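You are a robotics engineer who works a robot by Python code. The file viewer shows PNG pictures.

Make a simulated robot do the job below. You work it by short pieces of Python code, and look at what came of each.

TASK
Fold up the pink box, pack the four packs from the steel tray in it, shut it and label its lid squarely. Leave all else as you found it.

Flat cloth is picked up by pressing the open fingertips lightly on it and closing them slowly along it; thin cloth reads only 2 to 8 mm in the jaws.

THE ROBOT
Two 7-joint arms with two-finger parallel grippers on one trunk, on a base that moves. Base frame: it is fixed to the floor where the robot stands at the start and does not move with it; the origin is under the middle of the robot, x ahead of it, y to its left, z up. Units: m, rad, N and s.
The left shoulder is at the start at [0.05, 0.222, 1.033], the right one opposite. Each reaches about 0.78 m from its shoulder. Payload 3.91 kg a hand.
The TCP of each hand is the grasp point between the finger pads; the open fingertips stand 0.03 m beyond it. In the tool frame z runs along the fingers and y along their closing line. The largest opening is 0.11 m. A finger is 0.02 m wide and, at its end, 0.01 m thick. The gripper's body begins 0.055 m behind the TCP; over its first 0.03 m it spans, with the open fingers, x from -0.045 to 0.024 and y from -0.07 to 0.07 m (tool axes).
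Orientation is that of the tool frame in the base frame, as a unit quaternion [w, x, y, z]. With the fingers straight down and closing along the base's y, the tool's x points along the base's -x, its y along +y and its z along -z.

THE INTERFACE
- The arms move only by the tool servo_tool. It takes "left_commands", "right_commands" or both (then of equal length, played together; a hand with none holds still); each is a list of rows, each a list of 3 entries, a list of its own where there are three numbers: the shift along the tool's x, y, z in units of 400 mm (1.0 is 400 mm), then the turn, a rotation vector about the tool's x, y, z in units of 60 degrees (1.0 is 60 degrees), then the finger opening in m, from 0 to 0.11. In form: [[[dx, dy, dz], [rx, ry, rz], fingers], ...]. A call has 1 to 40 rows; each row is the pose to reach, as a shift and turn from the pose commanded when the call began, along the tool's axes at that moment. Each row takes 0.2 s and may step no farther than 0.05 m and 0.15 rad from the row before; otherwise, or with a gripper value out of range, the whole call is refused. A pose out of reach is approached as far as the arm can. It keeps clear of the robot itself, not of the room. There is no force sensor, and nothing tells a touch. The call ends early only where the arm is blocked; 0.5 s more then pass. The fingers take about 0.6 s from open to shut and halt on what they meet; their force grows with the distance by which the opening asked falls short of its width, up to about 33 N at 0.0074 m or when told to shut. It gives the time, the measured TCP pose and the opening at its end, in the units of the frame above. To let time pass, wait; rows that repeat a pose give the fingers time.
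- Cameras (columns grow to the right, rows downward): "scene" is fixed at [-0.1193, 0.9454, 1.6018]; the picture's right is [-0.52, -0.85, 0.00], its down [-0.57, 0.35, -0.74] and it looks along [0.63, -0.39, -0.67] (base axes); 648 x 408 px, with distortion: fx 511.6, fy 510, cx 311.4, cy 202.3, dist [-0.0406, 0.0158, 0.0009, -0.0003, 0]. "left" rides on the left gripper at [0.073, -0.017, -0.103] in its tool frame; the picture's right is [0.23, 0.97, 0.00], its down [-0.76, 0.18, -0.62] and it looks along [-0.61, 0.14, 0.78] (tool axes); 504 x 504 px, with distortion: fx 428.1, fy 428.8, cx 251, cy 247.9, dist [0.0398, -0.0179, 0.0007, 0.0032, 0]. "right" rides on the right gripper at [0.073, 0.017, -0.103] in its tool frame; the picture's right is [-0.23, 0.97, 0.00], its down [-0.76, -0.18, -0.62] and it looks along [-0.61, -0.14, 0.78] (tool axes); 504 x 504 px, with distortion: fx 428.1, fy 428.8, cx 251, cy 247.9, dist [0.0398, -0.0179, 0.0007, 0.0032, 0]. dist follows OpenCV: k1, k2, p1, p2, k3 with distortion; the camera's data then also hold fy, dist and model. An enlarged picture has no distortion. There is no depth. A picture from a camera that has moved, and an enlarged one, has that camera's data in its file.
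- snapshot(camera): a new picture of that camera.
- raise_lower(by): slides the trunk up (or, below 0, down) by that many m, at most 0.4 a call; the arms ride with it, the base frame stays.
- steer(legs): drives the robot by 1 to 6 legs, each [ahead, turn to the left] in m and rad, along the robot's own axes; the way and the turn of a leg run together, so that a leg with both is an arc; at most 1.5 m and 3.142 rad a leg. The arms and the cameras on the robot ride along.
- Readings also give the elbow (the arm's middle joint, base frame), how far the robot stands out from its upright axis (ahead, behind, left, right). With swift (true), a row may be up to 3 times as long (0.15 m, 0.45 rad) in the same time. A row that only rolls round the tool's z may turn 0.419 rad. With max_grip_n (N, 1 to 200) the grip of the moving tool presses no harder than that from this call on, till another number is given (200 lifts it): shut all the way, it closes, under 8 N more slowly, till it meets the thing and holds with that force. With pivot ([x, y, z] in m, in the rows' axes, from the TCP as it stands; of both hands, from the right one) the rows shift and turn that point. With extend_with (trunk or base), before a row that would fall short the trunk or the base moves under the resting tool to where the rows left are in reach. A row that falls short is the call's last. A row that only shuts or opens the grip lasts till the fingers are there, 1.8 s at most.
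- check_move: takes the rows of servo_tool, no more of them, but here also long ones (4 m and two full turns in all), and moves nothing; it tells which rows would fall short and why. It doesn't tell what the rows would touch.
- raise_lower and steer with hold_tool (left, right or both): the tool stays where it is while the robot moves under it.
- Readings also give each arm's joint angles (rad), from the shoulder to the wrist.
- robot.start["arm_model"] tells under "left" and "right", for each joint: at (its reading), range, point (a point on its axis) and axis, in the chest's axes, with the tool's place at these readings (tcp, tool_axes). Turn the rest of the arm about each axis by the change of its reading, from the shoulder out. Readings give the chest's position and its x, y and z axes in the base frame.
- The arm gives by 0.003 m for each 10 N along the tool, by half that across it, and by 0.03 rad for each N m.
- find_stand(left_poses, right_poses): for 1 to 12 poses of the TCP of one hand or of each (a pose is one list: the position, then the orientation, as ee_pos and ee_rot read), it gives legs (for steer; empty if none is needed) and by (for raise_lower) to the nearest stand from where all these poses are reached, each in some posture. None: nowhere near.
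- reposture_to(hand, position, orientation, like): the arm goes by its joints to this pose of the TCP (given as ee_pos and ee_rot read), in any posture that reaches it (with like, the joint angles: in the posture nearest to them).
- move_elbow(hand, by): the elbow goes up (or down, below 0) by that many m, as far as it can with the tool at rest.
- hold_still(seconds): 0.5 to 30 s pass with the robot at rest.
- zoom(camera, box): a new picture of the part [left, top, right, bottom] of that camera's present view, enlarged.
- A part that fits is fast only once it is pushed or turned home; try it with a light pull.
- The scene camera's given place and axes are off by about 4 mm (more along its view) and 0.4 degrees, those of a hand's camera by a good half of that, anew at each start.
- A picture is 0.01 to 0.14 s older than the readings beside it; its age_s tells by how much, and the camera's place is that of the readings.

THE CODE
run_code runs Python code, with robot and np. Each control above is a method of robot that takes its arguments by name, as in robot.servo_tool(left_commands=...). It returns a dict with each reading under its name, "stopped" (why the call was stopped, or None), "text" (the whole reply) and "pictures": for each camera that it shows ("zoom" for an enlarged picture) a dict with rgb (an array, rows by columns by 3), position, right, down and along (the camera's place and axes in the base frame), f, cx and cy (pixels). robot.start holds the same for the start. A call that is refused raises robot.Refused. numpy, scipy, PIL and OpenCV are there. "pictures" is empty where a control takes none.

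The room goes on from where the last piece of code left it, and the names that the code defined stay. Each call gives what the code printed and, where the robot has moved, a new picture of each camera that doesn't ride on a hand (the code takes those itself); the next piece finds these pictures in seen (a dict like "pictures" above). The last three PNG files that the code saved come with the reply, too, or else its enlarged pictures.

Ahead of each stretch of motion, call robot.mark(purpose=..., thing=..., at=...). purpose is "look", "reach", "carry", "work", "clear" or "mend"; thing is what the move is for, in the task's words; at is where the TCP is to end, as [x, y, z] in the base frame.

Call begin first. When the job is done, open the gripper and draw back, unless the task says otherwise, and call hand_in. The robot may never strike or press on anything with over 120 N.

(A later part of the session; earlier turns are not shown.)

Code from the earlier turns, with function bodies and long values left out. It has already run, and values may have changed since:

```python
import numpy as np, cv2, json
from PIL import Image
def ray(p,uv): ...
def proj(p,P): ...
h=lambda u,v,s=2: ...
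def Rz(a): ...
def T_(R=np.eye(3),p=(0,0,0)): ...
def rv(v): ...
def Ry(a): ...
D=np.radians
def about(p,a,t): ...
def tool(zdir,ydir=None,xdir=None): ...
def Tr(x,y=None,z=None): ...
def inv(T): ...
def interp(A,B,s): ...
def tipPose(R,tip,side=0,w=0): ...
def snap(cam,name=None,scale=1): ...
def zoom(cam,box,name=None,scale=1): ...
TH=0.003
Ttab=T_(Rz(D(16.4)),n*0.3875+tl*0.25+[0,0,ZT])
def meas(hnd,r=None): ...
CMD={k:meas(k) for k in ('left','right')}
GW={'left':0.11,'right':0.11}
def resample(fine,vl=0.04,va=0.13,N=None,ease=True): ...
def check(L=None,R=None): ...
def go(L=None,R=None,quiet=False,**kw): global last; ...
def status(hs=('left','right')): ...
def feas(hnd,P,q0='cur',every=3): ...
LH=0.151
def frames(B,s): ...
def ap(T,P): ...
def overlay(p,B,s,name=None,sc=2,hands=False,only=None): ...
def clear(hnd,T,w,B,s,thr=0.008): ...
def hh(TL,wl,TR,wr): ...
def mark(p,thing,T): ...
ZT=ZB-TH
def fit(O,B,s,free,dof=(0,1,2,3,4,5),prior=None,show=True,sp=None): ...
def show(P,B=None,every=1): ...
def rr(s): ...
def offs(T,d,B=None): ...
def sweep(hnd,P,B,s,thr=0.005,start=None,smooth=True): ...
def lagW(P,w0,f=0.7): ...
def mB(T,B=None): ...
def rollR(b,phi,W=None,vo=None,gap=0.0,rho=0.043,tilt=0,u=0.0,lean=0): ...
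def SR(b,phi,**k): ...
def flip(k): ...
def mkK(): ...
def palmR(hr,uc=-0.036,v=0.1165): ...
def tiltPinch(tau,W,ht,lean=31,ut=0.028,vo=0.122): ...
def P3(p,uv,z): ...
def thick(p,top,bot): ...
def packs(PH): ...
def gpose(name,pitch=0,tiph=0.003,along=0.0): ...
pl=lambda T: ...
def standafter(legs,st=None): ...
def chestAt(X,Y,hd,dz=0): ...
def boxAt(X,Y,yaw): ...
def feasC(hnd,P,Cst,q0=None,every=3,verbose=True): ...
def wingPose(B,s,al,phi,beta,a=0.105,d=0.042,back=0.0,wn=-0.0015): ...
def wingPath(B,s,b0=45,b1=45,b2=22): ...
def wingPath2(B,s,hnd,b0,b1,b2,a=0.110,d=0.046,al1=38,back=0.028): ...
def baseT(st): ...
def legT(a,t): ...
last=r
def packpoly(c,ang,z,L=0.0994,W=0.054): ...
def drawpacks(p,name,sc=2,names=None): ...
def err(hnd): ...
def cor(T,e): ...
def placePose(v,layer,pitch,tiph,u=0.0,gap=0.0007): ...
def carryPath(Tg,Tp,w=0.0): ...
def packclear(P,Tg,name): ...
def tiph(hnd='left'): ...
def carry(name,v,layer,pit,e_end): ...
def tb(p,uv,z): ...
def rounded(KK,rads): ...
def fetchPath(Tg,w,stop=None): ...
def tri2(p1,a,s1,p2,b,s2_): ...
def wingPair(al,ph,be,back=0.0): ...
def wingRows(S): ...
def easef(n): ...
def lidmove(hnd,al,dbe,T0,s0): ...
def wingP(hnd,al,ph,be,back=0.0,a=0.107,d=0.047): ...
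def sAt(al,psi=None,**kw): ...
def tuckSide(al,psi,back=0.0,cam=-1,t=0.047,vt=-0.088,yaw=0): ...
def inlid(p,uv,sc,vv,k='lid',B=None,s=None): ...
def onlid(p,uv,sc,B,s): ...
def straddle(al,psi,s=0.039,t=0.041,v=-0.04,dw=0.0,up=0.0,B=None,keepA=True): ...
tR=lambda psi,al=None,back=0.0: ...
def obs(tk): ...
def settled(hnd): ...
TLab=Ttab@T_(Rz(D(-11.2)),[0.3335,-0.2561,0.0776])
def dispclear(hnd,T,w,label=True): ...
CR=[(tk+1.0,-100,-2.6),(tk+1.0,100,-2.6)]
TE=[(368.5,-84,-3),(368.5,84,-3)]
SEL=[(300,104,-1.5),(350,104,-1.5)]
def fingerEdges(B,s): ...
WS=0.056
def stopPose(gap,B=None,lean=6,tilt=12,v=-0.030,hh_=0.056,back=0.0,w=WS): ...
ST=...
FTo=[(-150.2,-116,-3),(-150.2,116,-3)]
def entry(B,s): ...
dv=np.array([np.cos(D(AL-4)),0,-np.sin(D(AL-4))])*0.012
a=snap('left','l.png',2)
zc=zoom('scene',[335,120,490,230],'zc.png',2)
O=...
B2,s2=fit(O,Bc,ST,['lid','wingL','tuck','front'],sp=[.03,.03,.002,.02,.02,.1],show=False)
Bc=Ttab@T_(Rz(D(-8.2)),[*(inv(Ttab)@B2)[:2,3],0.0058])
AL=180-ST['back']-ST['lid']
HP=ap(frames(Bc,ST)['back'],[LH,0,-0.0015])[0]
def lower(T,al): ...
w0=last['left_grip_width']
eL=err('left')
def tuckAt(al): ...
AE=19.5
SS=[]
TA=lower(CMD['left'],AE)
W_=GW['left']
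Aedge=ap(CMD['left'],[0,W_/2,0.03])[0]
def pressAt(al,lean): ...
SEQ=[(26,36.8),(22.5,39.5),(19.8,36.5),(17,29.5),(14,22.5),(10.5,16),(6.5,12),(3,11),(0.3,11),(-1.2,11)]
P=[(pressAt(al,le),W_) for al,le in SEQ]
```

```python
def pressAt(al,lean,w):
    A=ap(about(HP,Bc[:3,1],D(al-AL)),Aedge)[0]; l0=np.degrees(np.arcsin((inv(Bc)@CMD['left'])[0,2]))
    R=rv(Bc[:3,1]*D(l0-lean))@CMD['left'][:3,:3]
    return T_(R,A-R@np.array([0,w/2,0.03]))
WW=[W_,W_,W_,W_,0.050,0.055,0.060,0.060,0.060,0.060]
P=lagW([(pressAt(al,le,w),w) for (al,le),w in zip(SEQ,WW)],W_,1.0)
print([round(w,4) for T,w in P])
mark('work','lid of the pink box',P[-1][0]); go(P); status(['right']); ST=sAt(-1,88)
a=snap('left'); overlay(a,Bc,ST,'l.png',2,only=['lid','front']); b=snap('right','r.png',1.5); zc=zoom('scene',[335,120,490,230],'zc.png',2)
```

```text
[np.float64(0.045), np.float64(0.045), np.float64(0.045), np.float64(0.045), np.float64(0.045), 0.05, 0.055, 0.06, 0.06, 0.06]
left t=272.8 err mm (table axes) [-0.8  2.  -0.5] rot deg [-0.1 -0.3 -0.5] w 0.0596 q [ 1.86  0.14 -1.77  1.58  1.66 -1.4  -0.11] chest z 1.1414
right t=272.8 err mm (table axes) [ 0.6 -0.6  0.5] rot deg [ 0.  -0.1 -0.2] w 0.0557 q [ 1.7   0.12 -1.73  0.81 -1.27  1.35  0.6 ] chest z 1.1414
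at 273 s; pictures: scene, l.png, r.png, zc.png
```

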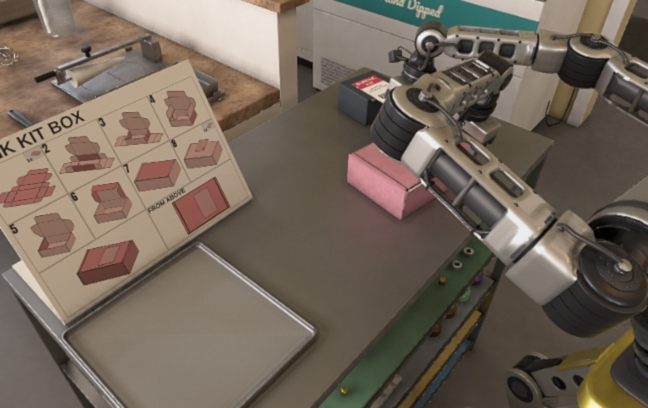

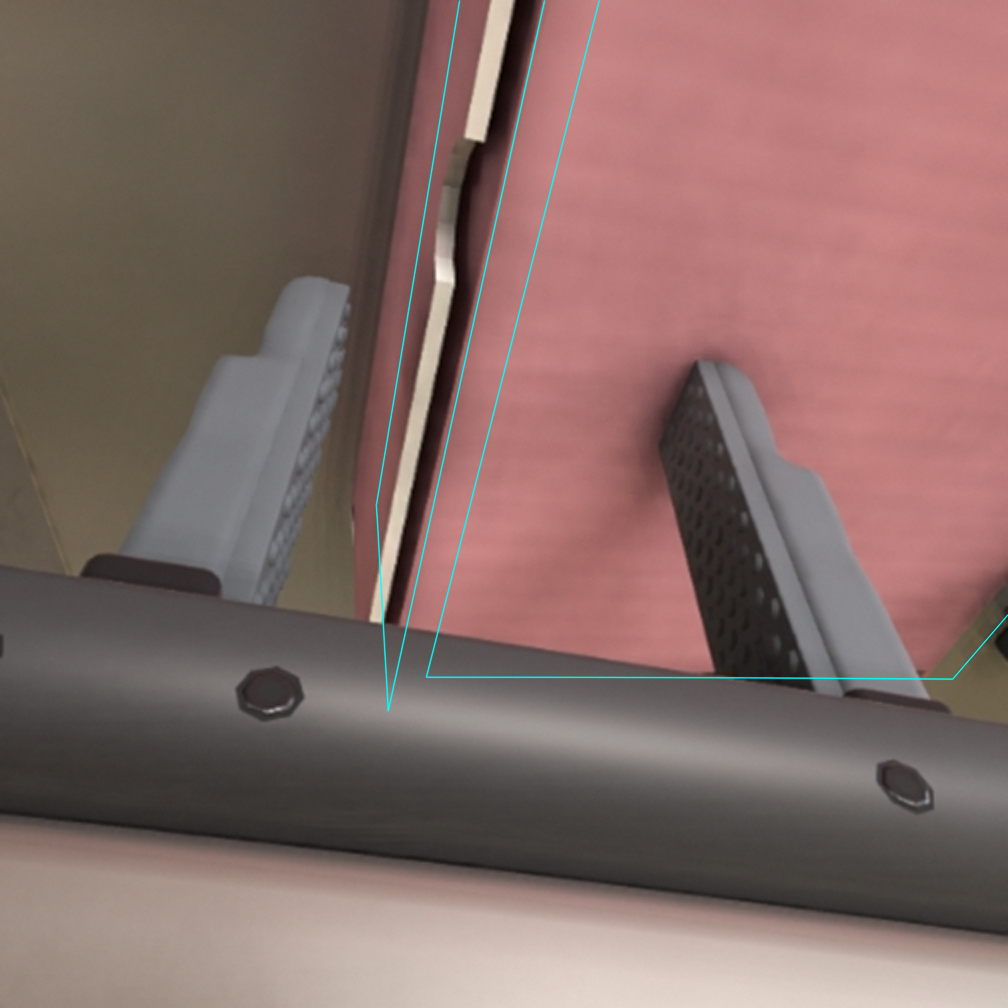

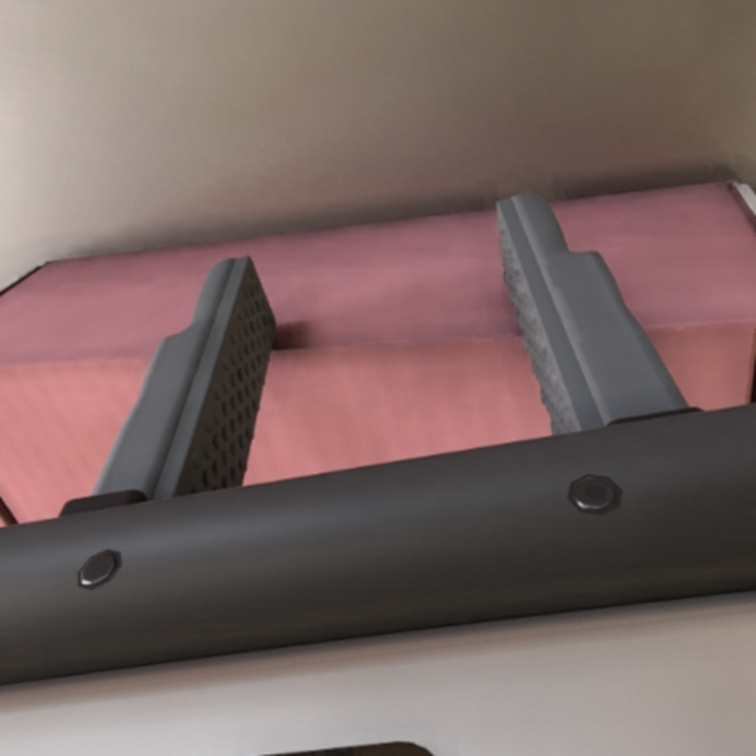

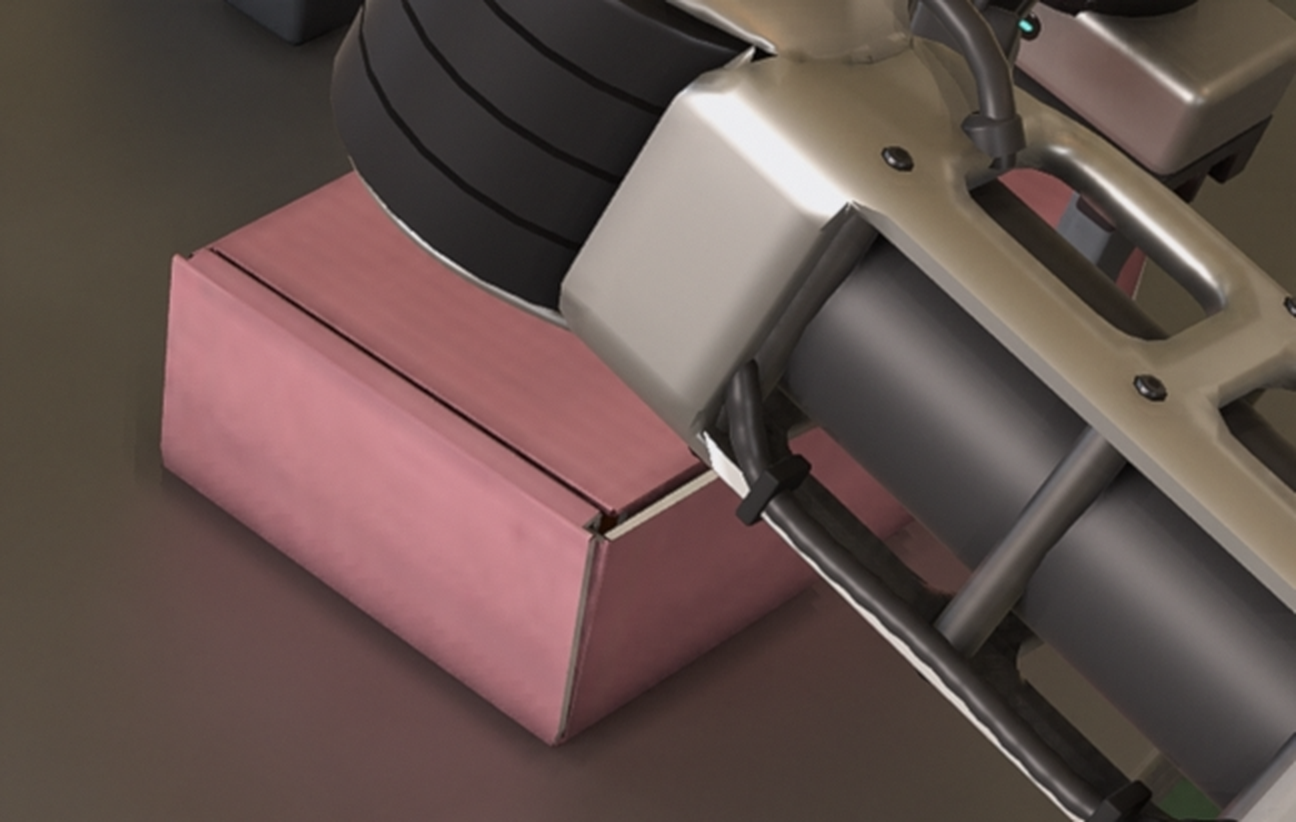

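```python
zk=zoom('scene',[150,160,250,240],'zk.png',2)
Bc=Ttab@T_(Rz(D(-8.3)),[0.1815,-0.1130,0.005]); ST=sAt(0,88)
GAM=33; GP=np.array([0.0095,-0.020,0.0])
def labelGrasp(back=0.0,TL=None):
    TL=TLab if TL is None else TL; z=np.array([np.cos(D(GAM)),np.sin(D(GAM)),0])
    return TL@tipPose(tool(z,xdir=[z[1],-z[0],0]),GP-z*back)
eR=np.array([0.0,0.0,0.001])
T0=CMD['right']; Tpre=cor(labelGrasp(0.042),eR)
K1=tipPose(interp(T0,Tpre,0.06)[:3,:3],ap(Bc,[0.104,-0.042,0.095])[0])
K2=tipPose(interp(T0,Tpre,0.55)[:3,:3],ap(Bc,[0.125,-0.15,0.11])[0])
PR=resample(rounded([(T0,WS),(K1,0.05),(K2,0.03),(Tpre,0.026)],(0.02,0.04)),vl=0.04,va=0.135)
n=len(PR); TLh=tipPose(Bc[:3,:3]@Ry(D(-6))@tool([0,0,-1],xdir=[0,1,0]),ap(Bc,[0.03,-0.02,0.125])[0])
TL1=offs(CMD['left'],[0,0,0.04])
PL=resample(rounded([(CMD['left'],0.06),(TL1,0.06),(TLh,0.012)],(0.015,)),vl=0.04,N=n-3); PL=PL+[PL[-1]]*3
show(PR); print(sweep('right',PR,Bc,ST,0.02)); print([dispclear('right',T,w) for T,w in PR])
print(sweep('left',PL,Bc,ST,0.01)); print([round(hh(x[0],x[1],y[0],y[1]),3) for x,y in zip(PL,PR)])
print('grasp',clear('right',labelGrasp(),0.026,Bc,ST,0.03),dispclear('right',labelGrasp(),0.026,False))
check(PL+[PL[-1]]*2,PR+[(labelGrasp(0.02),0.026),(labelGrasp(),0.026)]); _=feas('right',PR)
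```

```text
0 [ 94. -34.  72.] z [ 0.12  0.24 -0.96] x [ 0.99 -0.02  0.12] w 0.053
1 [105. -50.  94.] z [ 0.18  0.31 -0.93] x [ 0.98 -0.09  0.16] w 0.049
2 [109. -66.  98.] z [ 0.25  0.39 -0.89] x [ 0.97 -0.17  0.19] w 0.045
3 [112. -83. 100.] z [ 0.32  0.46 -0.83] x [ 0.94 -0.25  0.22] w 0.042
4 [ 116. -101.  102.] z [ 0.39  0.52 -0.76] x [ 0.91 -0.33  0.24] w 0.039
5 [ 119. -118.  104.] z [ 0.46  0.56 -0.69] x [ 0.88 -0.41  0.24] w 0.036
6 [ 123. -131.  105.] z [ 0.52  0.6  -0.61] x [ 0.84 -0.49  0.24] w 0.033
7 [ 126. -141.  103.] z [ 0.59  0.62 -0.52] x [ 0.79 -0.57  0.23] w 0.031
8 [ 129. -148.  100.] z [ 0.65  0.62 -0.43] x [ 0.74 -0.64  0.2 ] w 0.030
9 [ 133. -152.   95.] z [ 0.71  0.62 -0.33] x [ 0.69 -0.7   0.17] w 0.029
10 [ 136. -155.   88.] z [ 0.76  0.6  -0.24] x [ 0.64 -0.76  0.13] w 0.028
11 [ 139. -157.   82.] z [ 0.81  0.57 -0.14] x [ 0.58 -0.81  0.08] w 0.027
12 [ 142. -160.   75.] z [ 0.85  0.53 -0.05] x [ 0.53 -0.85  0.03] w 0.026
13 [ 143. -161.   72.] z [ 0.87  0.5  -0.  ] x [ 0.5  -0.87  0.  ] w 0.026
{'tip+1/back': (-1.0, 0), 'fing+1/back': (4.0, 0), 'tip-1/back': (-0.0, 0), 'fing-1/back': (19.0, 0), 'tip+1/lid': (-1.0, 0), 'fing+1/lid': (4.0, 0), 'tip-1/lid': (-0.0, 0), 'fing-1/lid': (19.0, 0), 'rail/TABLE': (15.0, 13), 'body/TABLE': (17.0, 13)}
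[{}, {}, {}, {}, {}, {}, {}, {}, {}, {}, {'tip+1/label': 29}, {'tip+1/label': 27}, {'tip+1/label': 27, 'tip-1/label': 28}, {'tip+1/label': 27, 'tip-1/label': 27}]
{'tip+1/lid': (2.0, 0)}
[np.float64(0.056), np.float64(0.064), np.float64(0.066), np.float64(0.07), np.float64(0.074), np.float64(0.08), np.float64(0.091), np.float64(0.099), np.float64(0.104), np.float64(0.111), np.float64(0.12), np.float64(0.13), np.float64(0.14), np.float64(0.141)]
grasp ['motor/back 29', 'motor/ebR 29', 'motor/outerR 25', 'motor/rimR 26', 'rail/TABLE 16', 'body/TABLE 18'] {'tip+1/body': 13, 'tip+1/bar': 10, 'fing+1/bar': 28, 'tip-1/body': 19, 'tip-1/bar': 14, 'fing-1/bar': 29}
every row is in reach
        0 [ 1.71  0.14 -1.7   0.8  -1.27  1.35  0.59] mg 0.54 jump 0.00 elb [0.35 0.24 0.04]
        3 [ 1.57  0.46 -1.4   1.1  -1.42  1.17  0.75] mg 0.83 jump 0.13 elb [0.33 0.34 0.  ]
        6 [ 1.36  0.7  -1.21  1.32 -1.44  0.88  0.83] mg 1.10 jump 0.10 elb [ 0.29  0.4  -0.04]
        9 [ 1.    0.75 -0.91  1.44 -1.55  0.58  0.9 ] mg 1.07 jump 0.13 elb [ 0.25  0.41 -0.11]
       12 [ 0.68  0.63 -0.66  1.45 -1.55  0.26  0.82] mg 1.03 jump 0.12 elb [ 0.22  0.39 -0.18]
       13 [ 0.63  0.58 -0.59  1.44 -1.51  0.23  0.73] mg 0.98 jump 0.08 elb [ 0.21  0.38 -0.2 ]
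at 273 s; pictures: scene, zk.png
```

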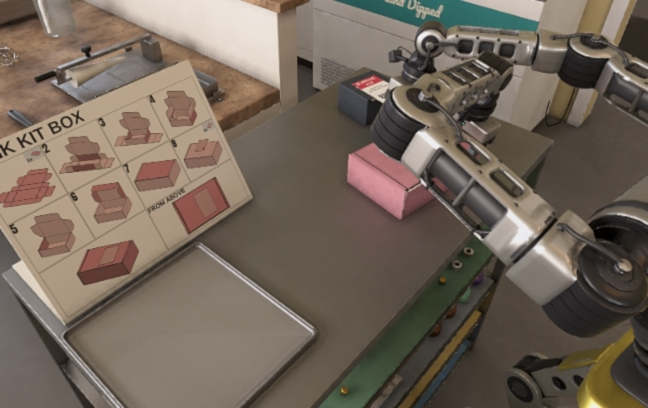

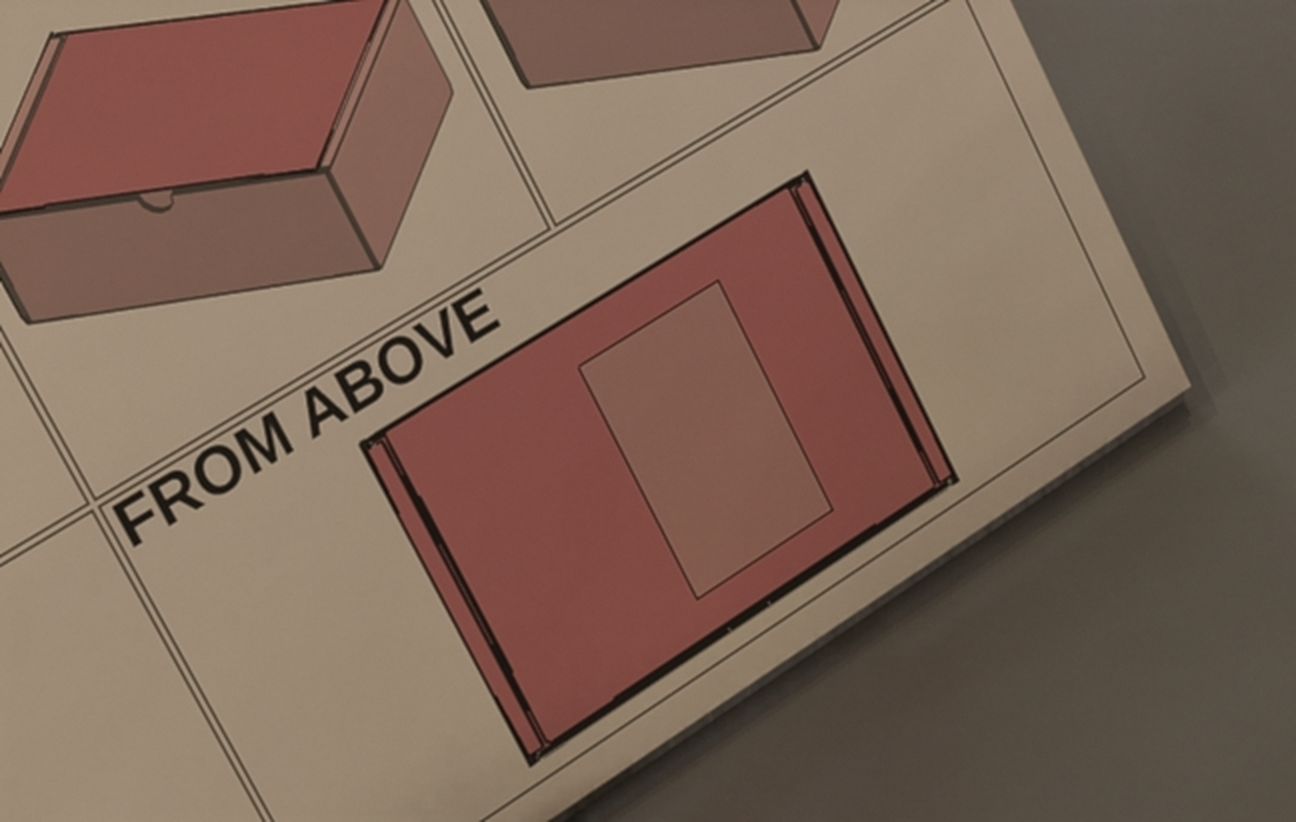

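```python
Hk=cv2.getPerspectiveTransform(np.float32([[360,443],[807,171],[958,481],[530,766]]),np.float32([[78.5,121.5],[78.5,-121.5],[-78.5,-121.5],[-78.5,121.5]]))
Q=cv2.perspectiveTransform(np.float32([[[579,367],[718,280],[833,510],[697,600]]]),Hk)[0]; print(Q.round(1),Q.mean(0))
K0=offs(T0,[0.008,-0.001,0.008])
PR=[(K0,WS)]+resample(rounded([(K0,WS),(K1,0.05),(K2,0.03),(Tpre,0.026)],(0.015,0.04)),vl=0.04,va=0.135)
PL=PL+[PL[-1]]*(len(PR)-len(PL)); print(sweep('right',PR[1:],Bc,ST,0.02,start=PR[0]))
r=check(PL,PR)
if 'every row' in r['text']:
    mark('reach','label',labelGrasp()); go(PL,PR); print(last['right_elbow'],ZT)
    a=snap('left'); overlay(a,Bc,ST,'l.png',2,only=['lid','front','rimL','rimR']); b=snap('right','r.png',2); zc=zoom('scene',[335,50,520,230],'zc.png',2)
```

```text
[[ 57.3  18.2]
 [ 57.8 -59. ]
 [-57.7 -59.3]
 [-57.9  18.4]] [ -0.13   -20.4348]
{'tip+1/back': (7.0, 0), 'fing+1/back': (12.0, 0), 'tip-1/back': (8.0, 0), 'tip+1/lid': (6.0, 0), 'fing+1/lid': (12.0, 0), 'tip-1/lid': (8.0, 0), 'rail/TABLE': (15.0, 13), 'body/TABLE': (17.0, 13)}
every row is in reach
left t=276.5 err mm (table axes) [-1.3  1.5 -1.1] rot deg [ 0.1 -0.  -0.2] w 0.0126 q [ 1.84 -0.01 -1.7   0.94  1.78 -1.58 -0.58] chest z 1.1433
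right t=276.5 err mm (table axes) [-0.3 -1.9  1.5] rot deg [ 0.2 -0.   0. ] w 0.0265 q [ 0.74  0.69 -0.82  1.44 -1.    0.09  0.38] chest z 1.1433
[0.2511, -0.1258, 0.9781] 0.8978
at 277 s; pictures: scene, l.png, r.png, zc.png
```

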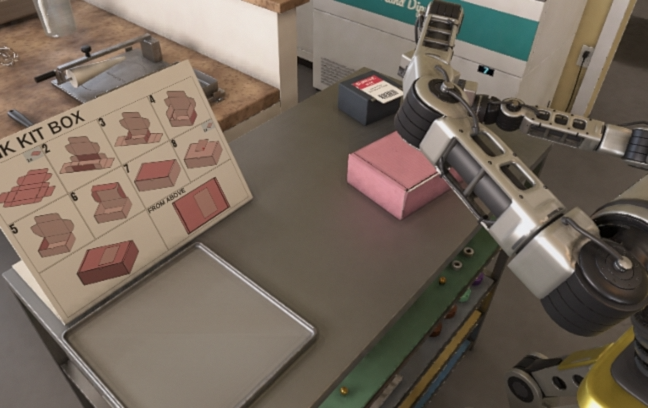

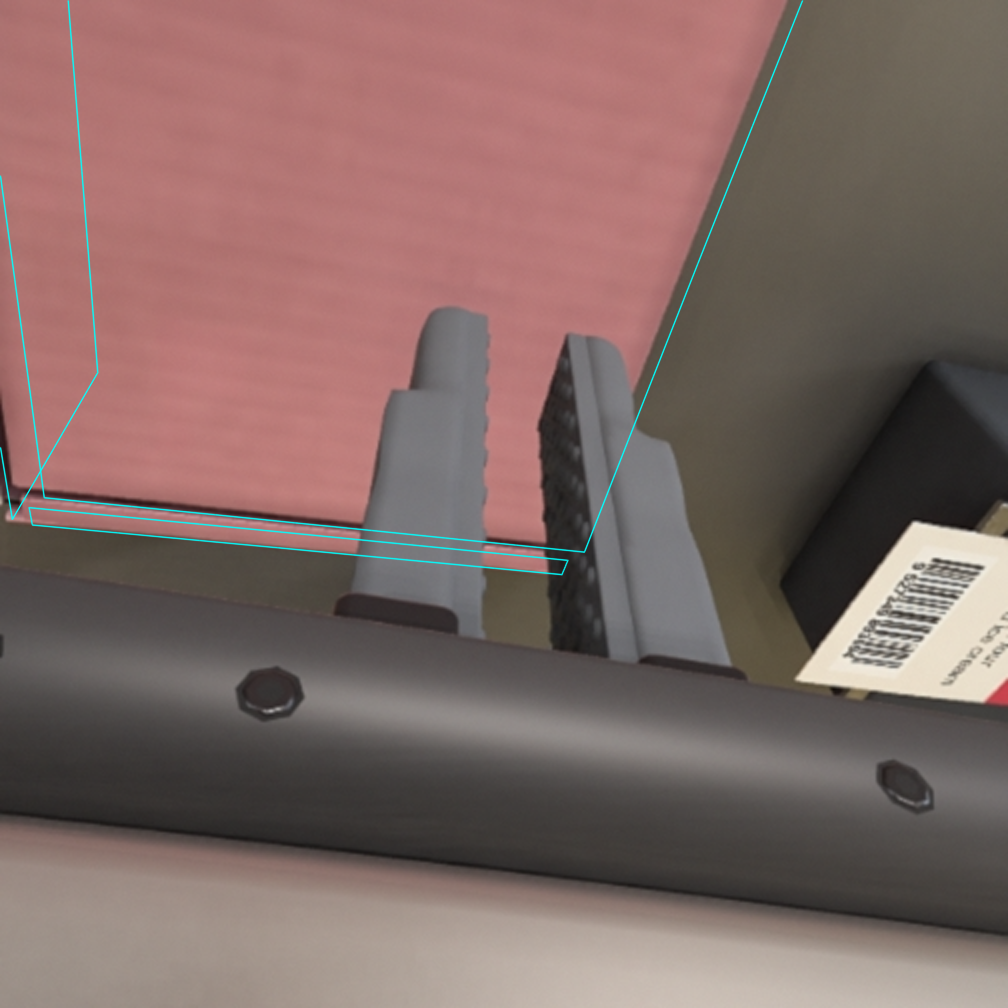

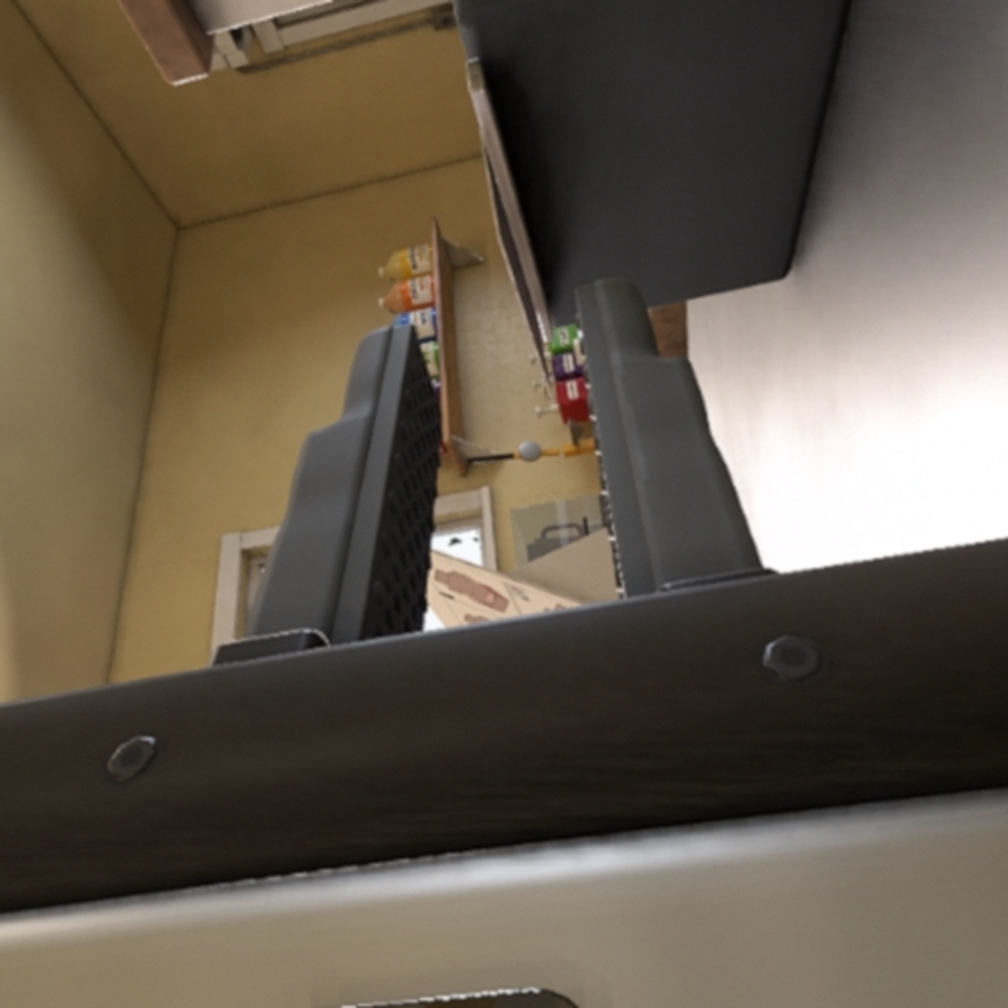

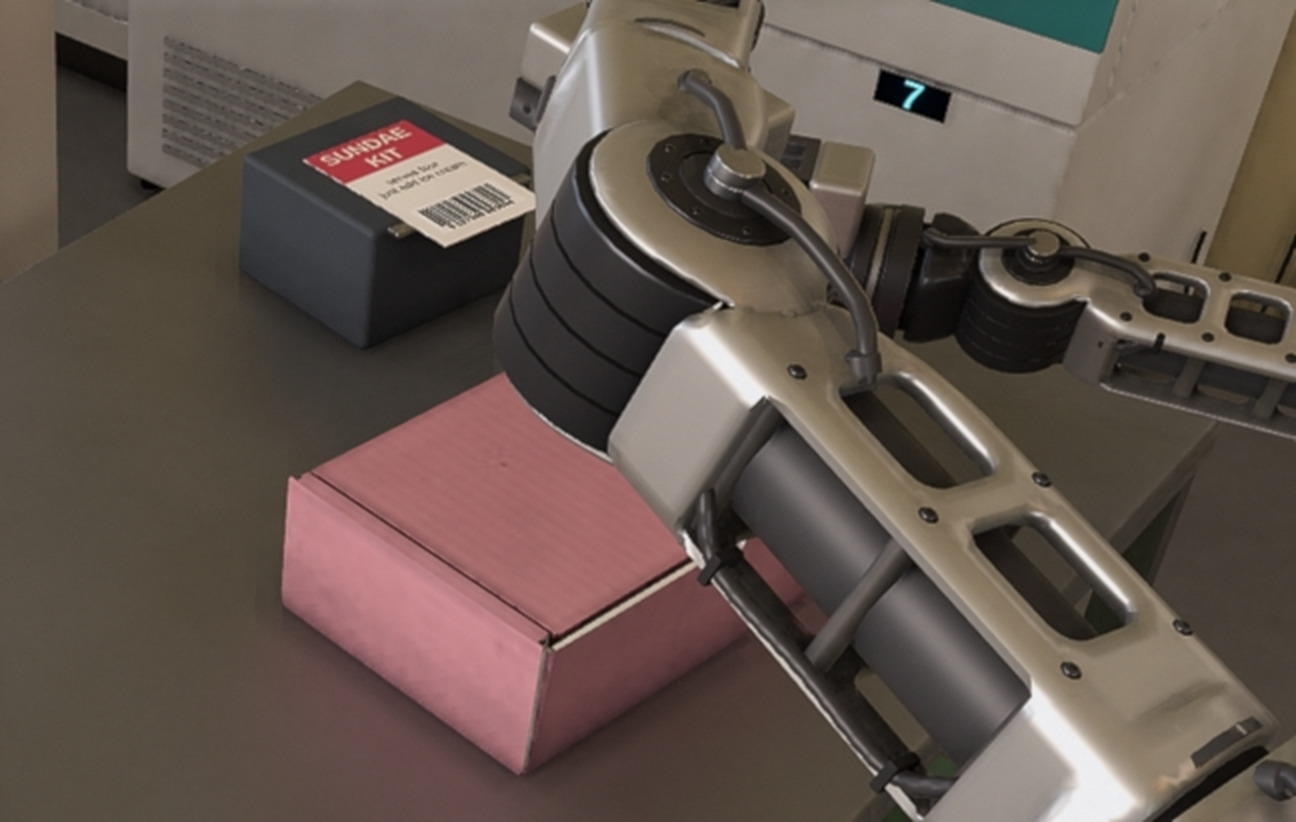

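```python
zr=zoom('right',[170,20,370,220]); im=cv2.resize(zr['rgb'],None,fx=2,fy=2,interpolation=cv2.INTER_CUBIC)
LC=np.array([[0,0.0378,0],[0,-0.0378,0],[0.115,-0.0378,0],[0.115,0.0378,0]])
for q in ap(TLab,np.vstack([LC[:2],[[0.022,-0.0378,0],[0.022,0.0378,0]]])):
    uv=(proj(zr,q[None])[0]+.5)*2-.5; print(uv.round(0)); cv2.circle(im,tuple(np.round(uv).astype(int).tolist()),5,(0,255,0),1)
Image.fromarray(im).save('zr.png')
zl=zoom('left',[370,230,504,364],'zl.png',2)
print((proj(zl,ap(TLab,LC[:2]))+.5)*2-.5)
```

```text
[531. 918.]
[390. 519.]
[356. 283.]
[503. 739.]
[[642.5677 234.8365]
 [196.287  828.0747]]
at 277 s; pictures: zr.png, zl.png
```

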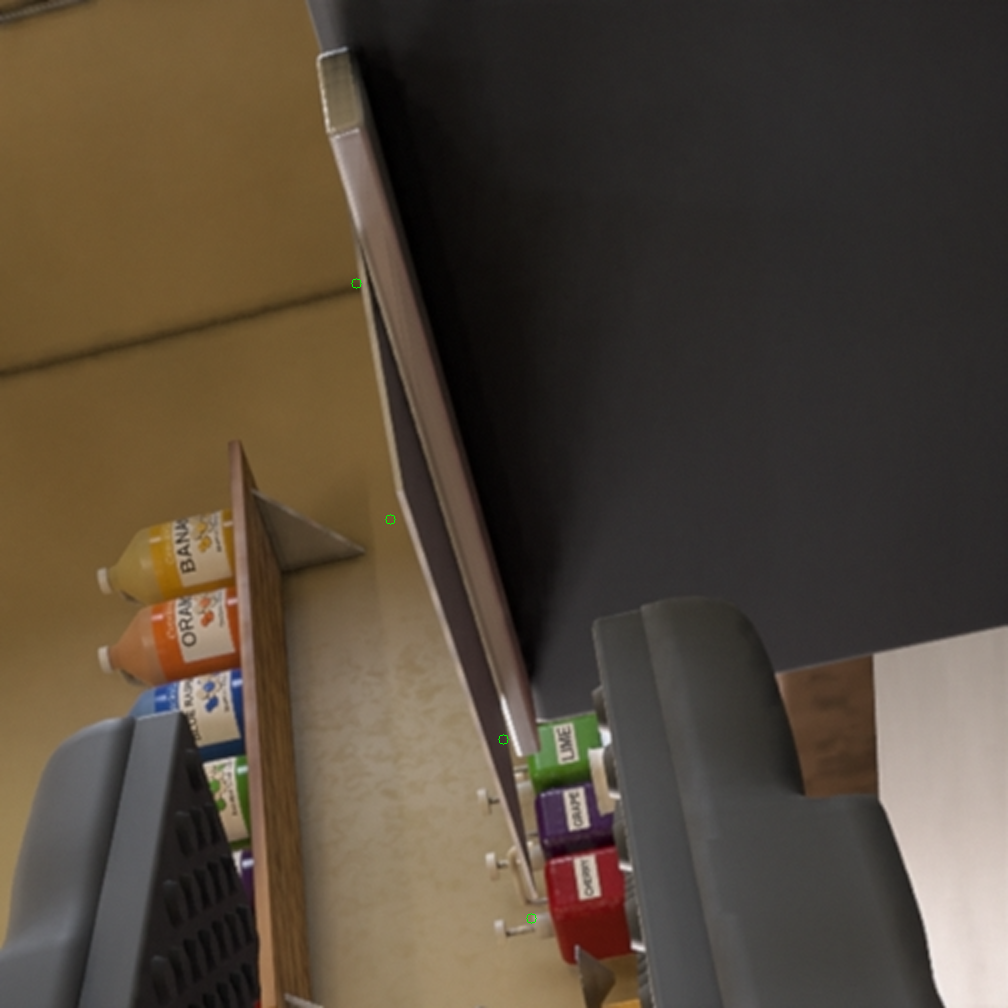

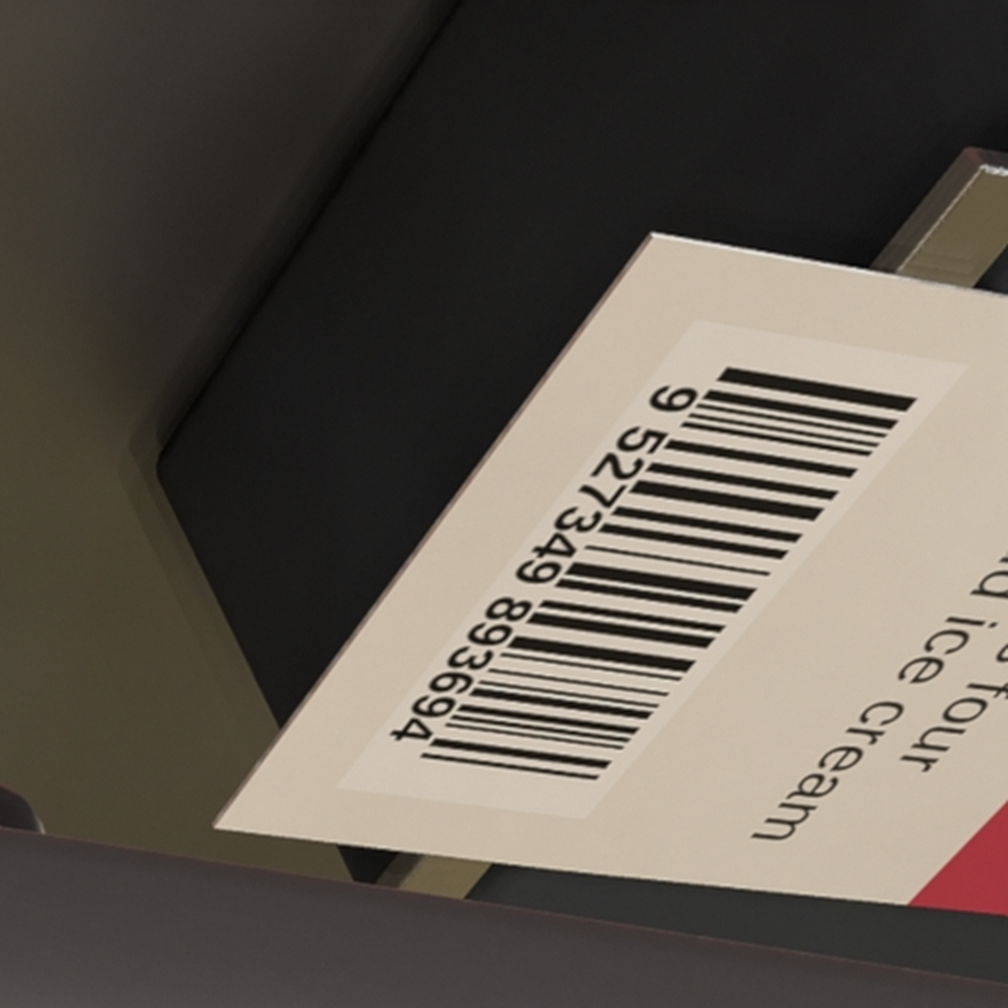

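```python
Ms=settled('right'); Mi=inv(Ms)
def intool(p,uv,sc,zz):
    o,v=ray(p,h(*uv,sc)); o=ap(Mi,o)[0]; v=Mi[:3,:3]@v; return ((o+v*(zz-o[2])/v[2])*1000).round(1)
print('upper tip corner',intool(zr,(183,712),2,0.03),'lower tip corner',intool(zr,(595,620),2,0.03),'w',last['right_grip_width'])
for uv,q in (((401,493),LC[1]),((537,901),LC[0])):
    m=ap(Mi@TLab,q)[0]; print('label corner model',(m*1000).round(1),'seen',intool(zr,uv,2,m[2]))
for a_,b_,s_ in (((401,493),(215,826),1),((537,901),(652,235),0)):
    X,m=tri2(zr,a_,2,zl,b_,2); print('tri in label frame',(ap(inv(TLab),X)[0]*1000).round(1),'miss %.1f'%(m*1000))
print((Ms[:3,3]-CMD['right'][:3,3])*1000, Ms[:3,1])
```

```text
upper tip corner [ 10.  -14.6  30. ] lower tip corner [10.2 13.5 30. ] w 0.0265
label corner model [10.  -0.5 55. ] seen [11.8  0.8 55. ]
label corner model [-53.4  -0.3  96.3] seen [-51.4   0.8  96.3]
tri in label frame [  2.2 -37.8  -0.9] miss 0.6
tri in label frame [ 1.6 37.4 -0.9] miss 0.1
[-0.6886 -0.2693  0.3816] [-0.      0.0032 -1.    ]
at 277 s; pictures: none, as the robot has not moved
```

```python
TLab=TLab@Tr([0.0019,0,-0.0010]); eR=Ms[:3,3]-CMD['right'][:3,3]
Tg=Tr([0,0,0.0003])@cor(labelGrasp(),eR)
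P=[(Tr(-Tg[:3,2]*0.026)@Tg,0.024),(Tr(-Tg[:3,2]*0.008)@Tg,0.02),(Tg,0.016),(Tg,0.0)]
go(None,P,max_grip_n=15)
print('tip in label frame',(ap(inv(TLab)@meas('right'),[0,0,0.03])[0]*1000).round(1))
zr=zoom('right',[150,20,390,260],'zr.png',2); zl=zoom('left',[340,200,504,364],'zl.png',2)
```

```text
right t=282.6 err mm (table axes) [ 0.5 -1.3  0.5] rot deg [ 0.2 -0.   0. ] w 0.0007 q [ 0.82  0.53 -0.8   1.24 -1.01  0.16  0.32] chest z 1.1433
tip in label frame [ 10.9 -21.    0.5]
at 283 s; pictures: scene, zr.png, zl.png
```

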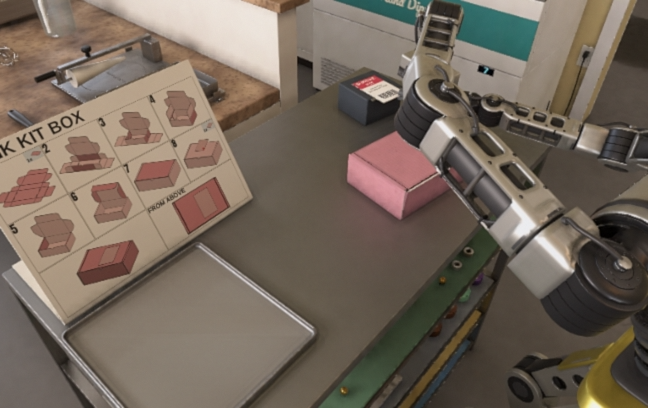

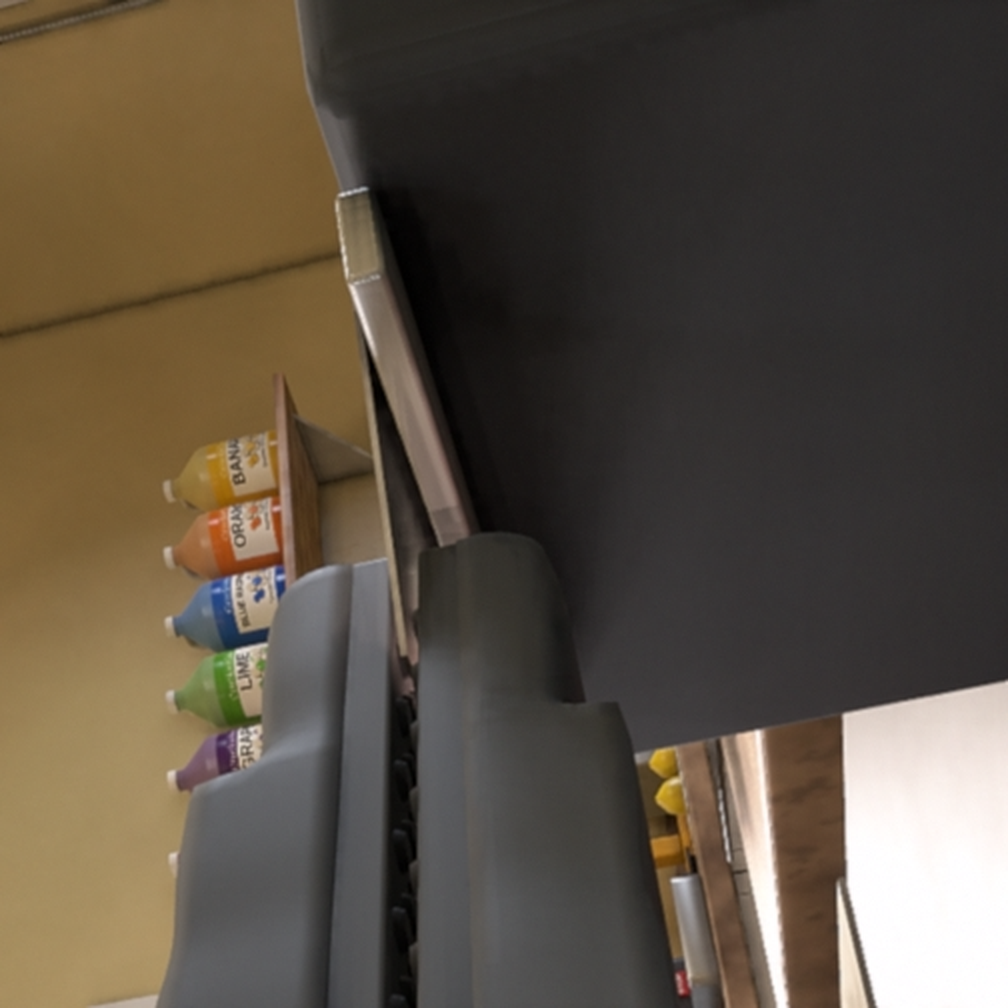

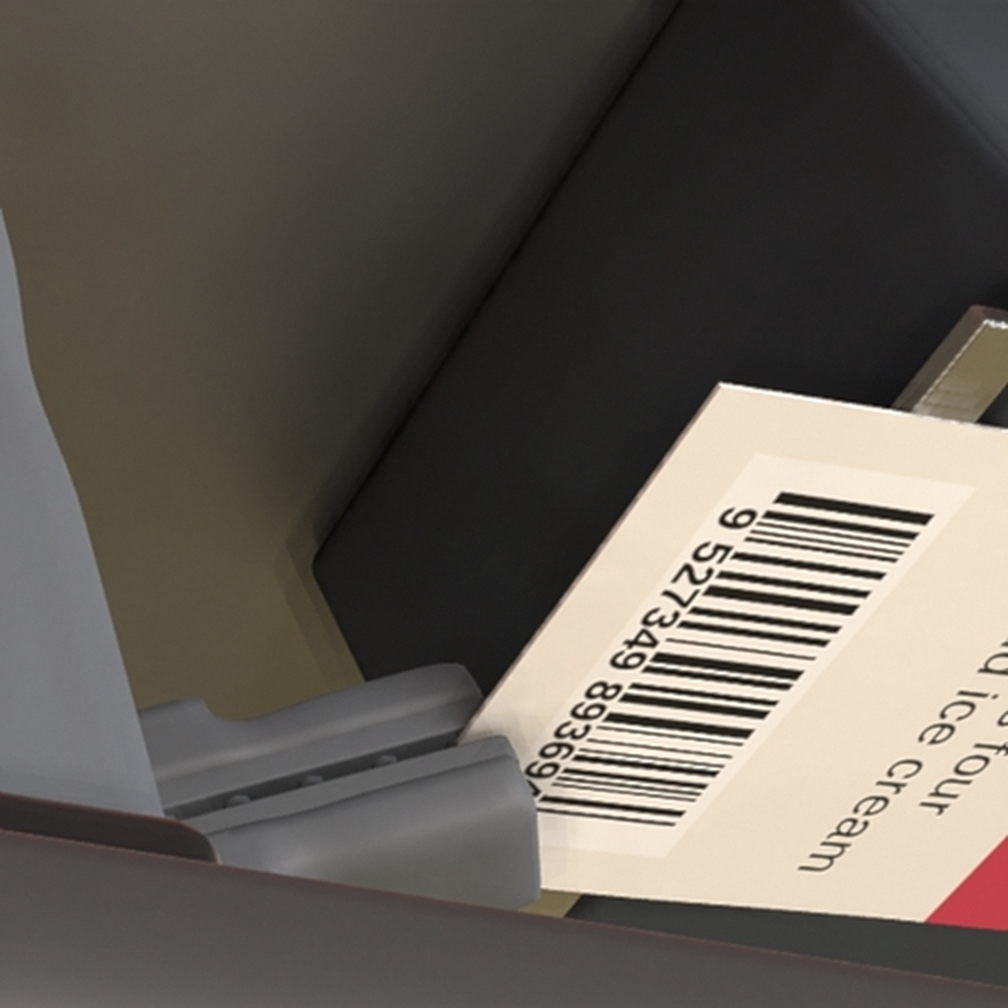

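```python
XL=inv(meas('right'))@TLab
def offl(T,d): return Tr(TLab[:3,:3]@np.array(d,float))@T
T0=CMD['right']; P=[(offl(T0,d),0.0) for d in ([-0.003,0,0.002],[-0.010,0,0.008],[-0.022,0,0.017],[-0.036,0,0.026],[-0.044,0,0.03])]
print(sweep('right',P,Bc,ST,0.03))
TLgoal=Bc@Tr([-0.0577,-0.0204,0.0748])
mark('carry','label',TLgoal@inv(XL)); go(None,P)
zr=snap('right','r.png',2); a=snap('left'); im=cv2.resize(a['rgb'],None,fx=2,fy=2,interpolation=cv2.INTER_CUBIC)
def drawlab(im,p,TL,col=(0,255,255),sc=2):
    uv=(proj(p,ap(TL,LC))+.5)*sc-.5; cv2.polylines(im,[np.round(uv*8).astype(np.int32)],True,col,1,cv2.LINE_AA,3)
drawlab(im,a,meas('right')@XL); Image.fromarray(im).save('l.png')
zc=zoom('scene',[325,50,445,135]); im=cv2.resize(zc['rgb'],None,fx=2,fy=2,interpolation=cv2.INTER_CUBIC); drawlab(im,zc,meas('right')@XL); Image.fromarray(im).save('zc.png')
```

```text
{'motor/back': (29.0, 0), 'motor/ebR': (27.0, 3), 'motor/outerR': (24.0, 2), 'motor/rimR': (24.0, 2), 'rail/TABLE': (16.0, 0), 'body/TABLE': (18.0, 0), 'motor/innerR': (30.0, 4)}
right t=284.1 err mm (table axes) [ 0.  -0.4  1.6] rot deg [ 0.2 -0.   0. ] w 0.0007 q [ 0.99  0.78 -1.18  1.53 -0.89 -0.11  0.5 ] chest z 1.1433
at 284 s; pictures: scene, r.png, l.png, zc.png
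```

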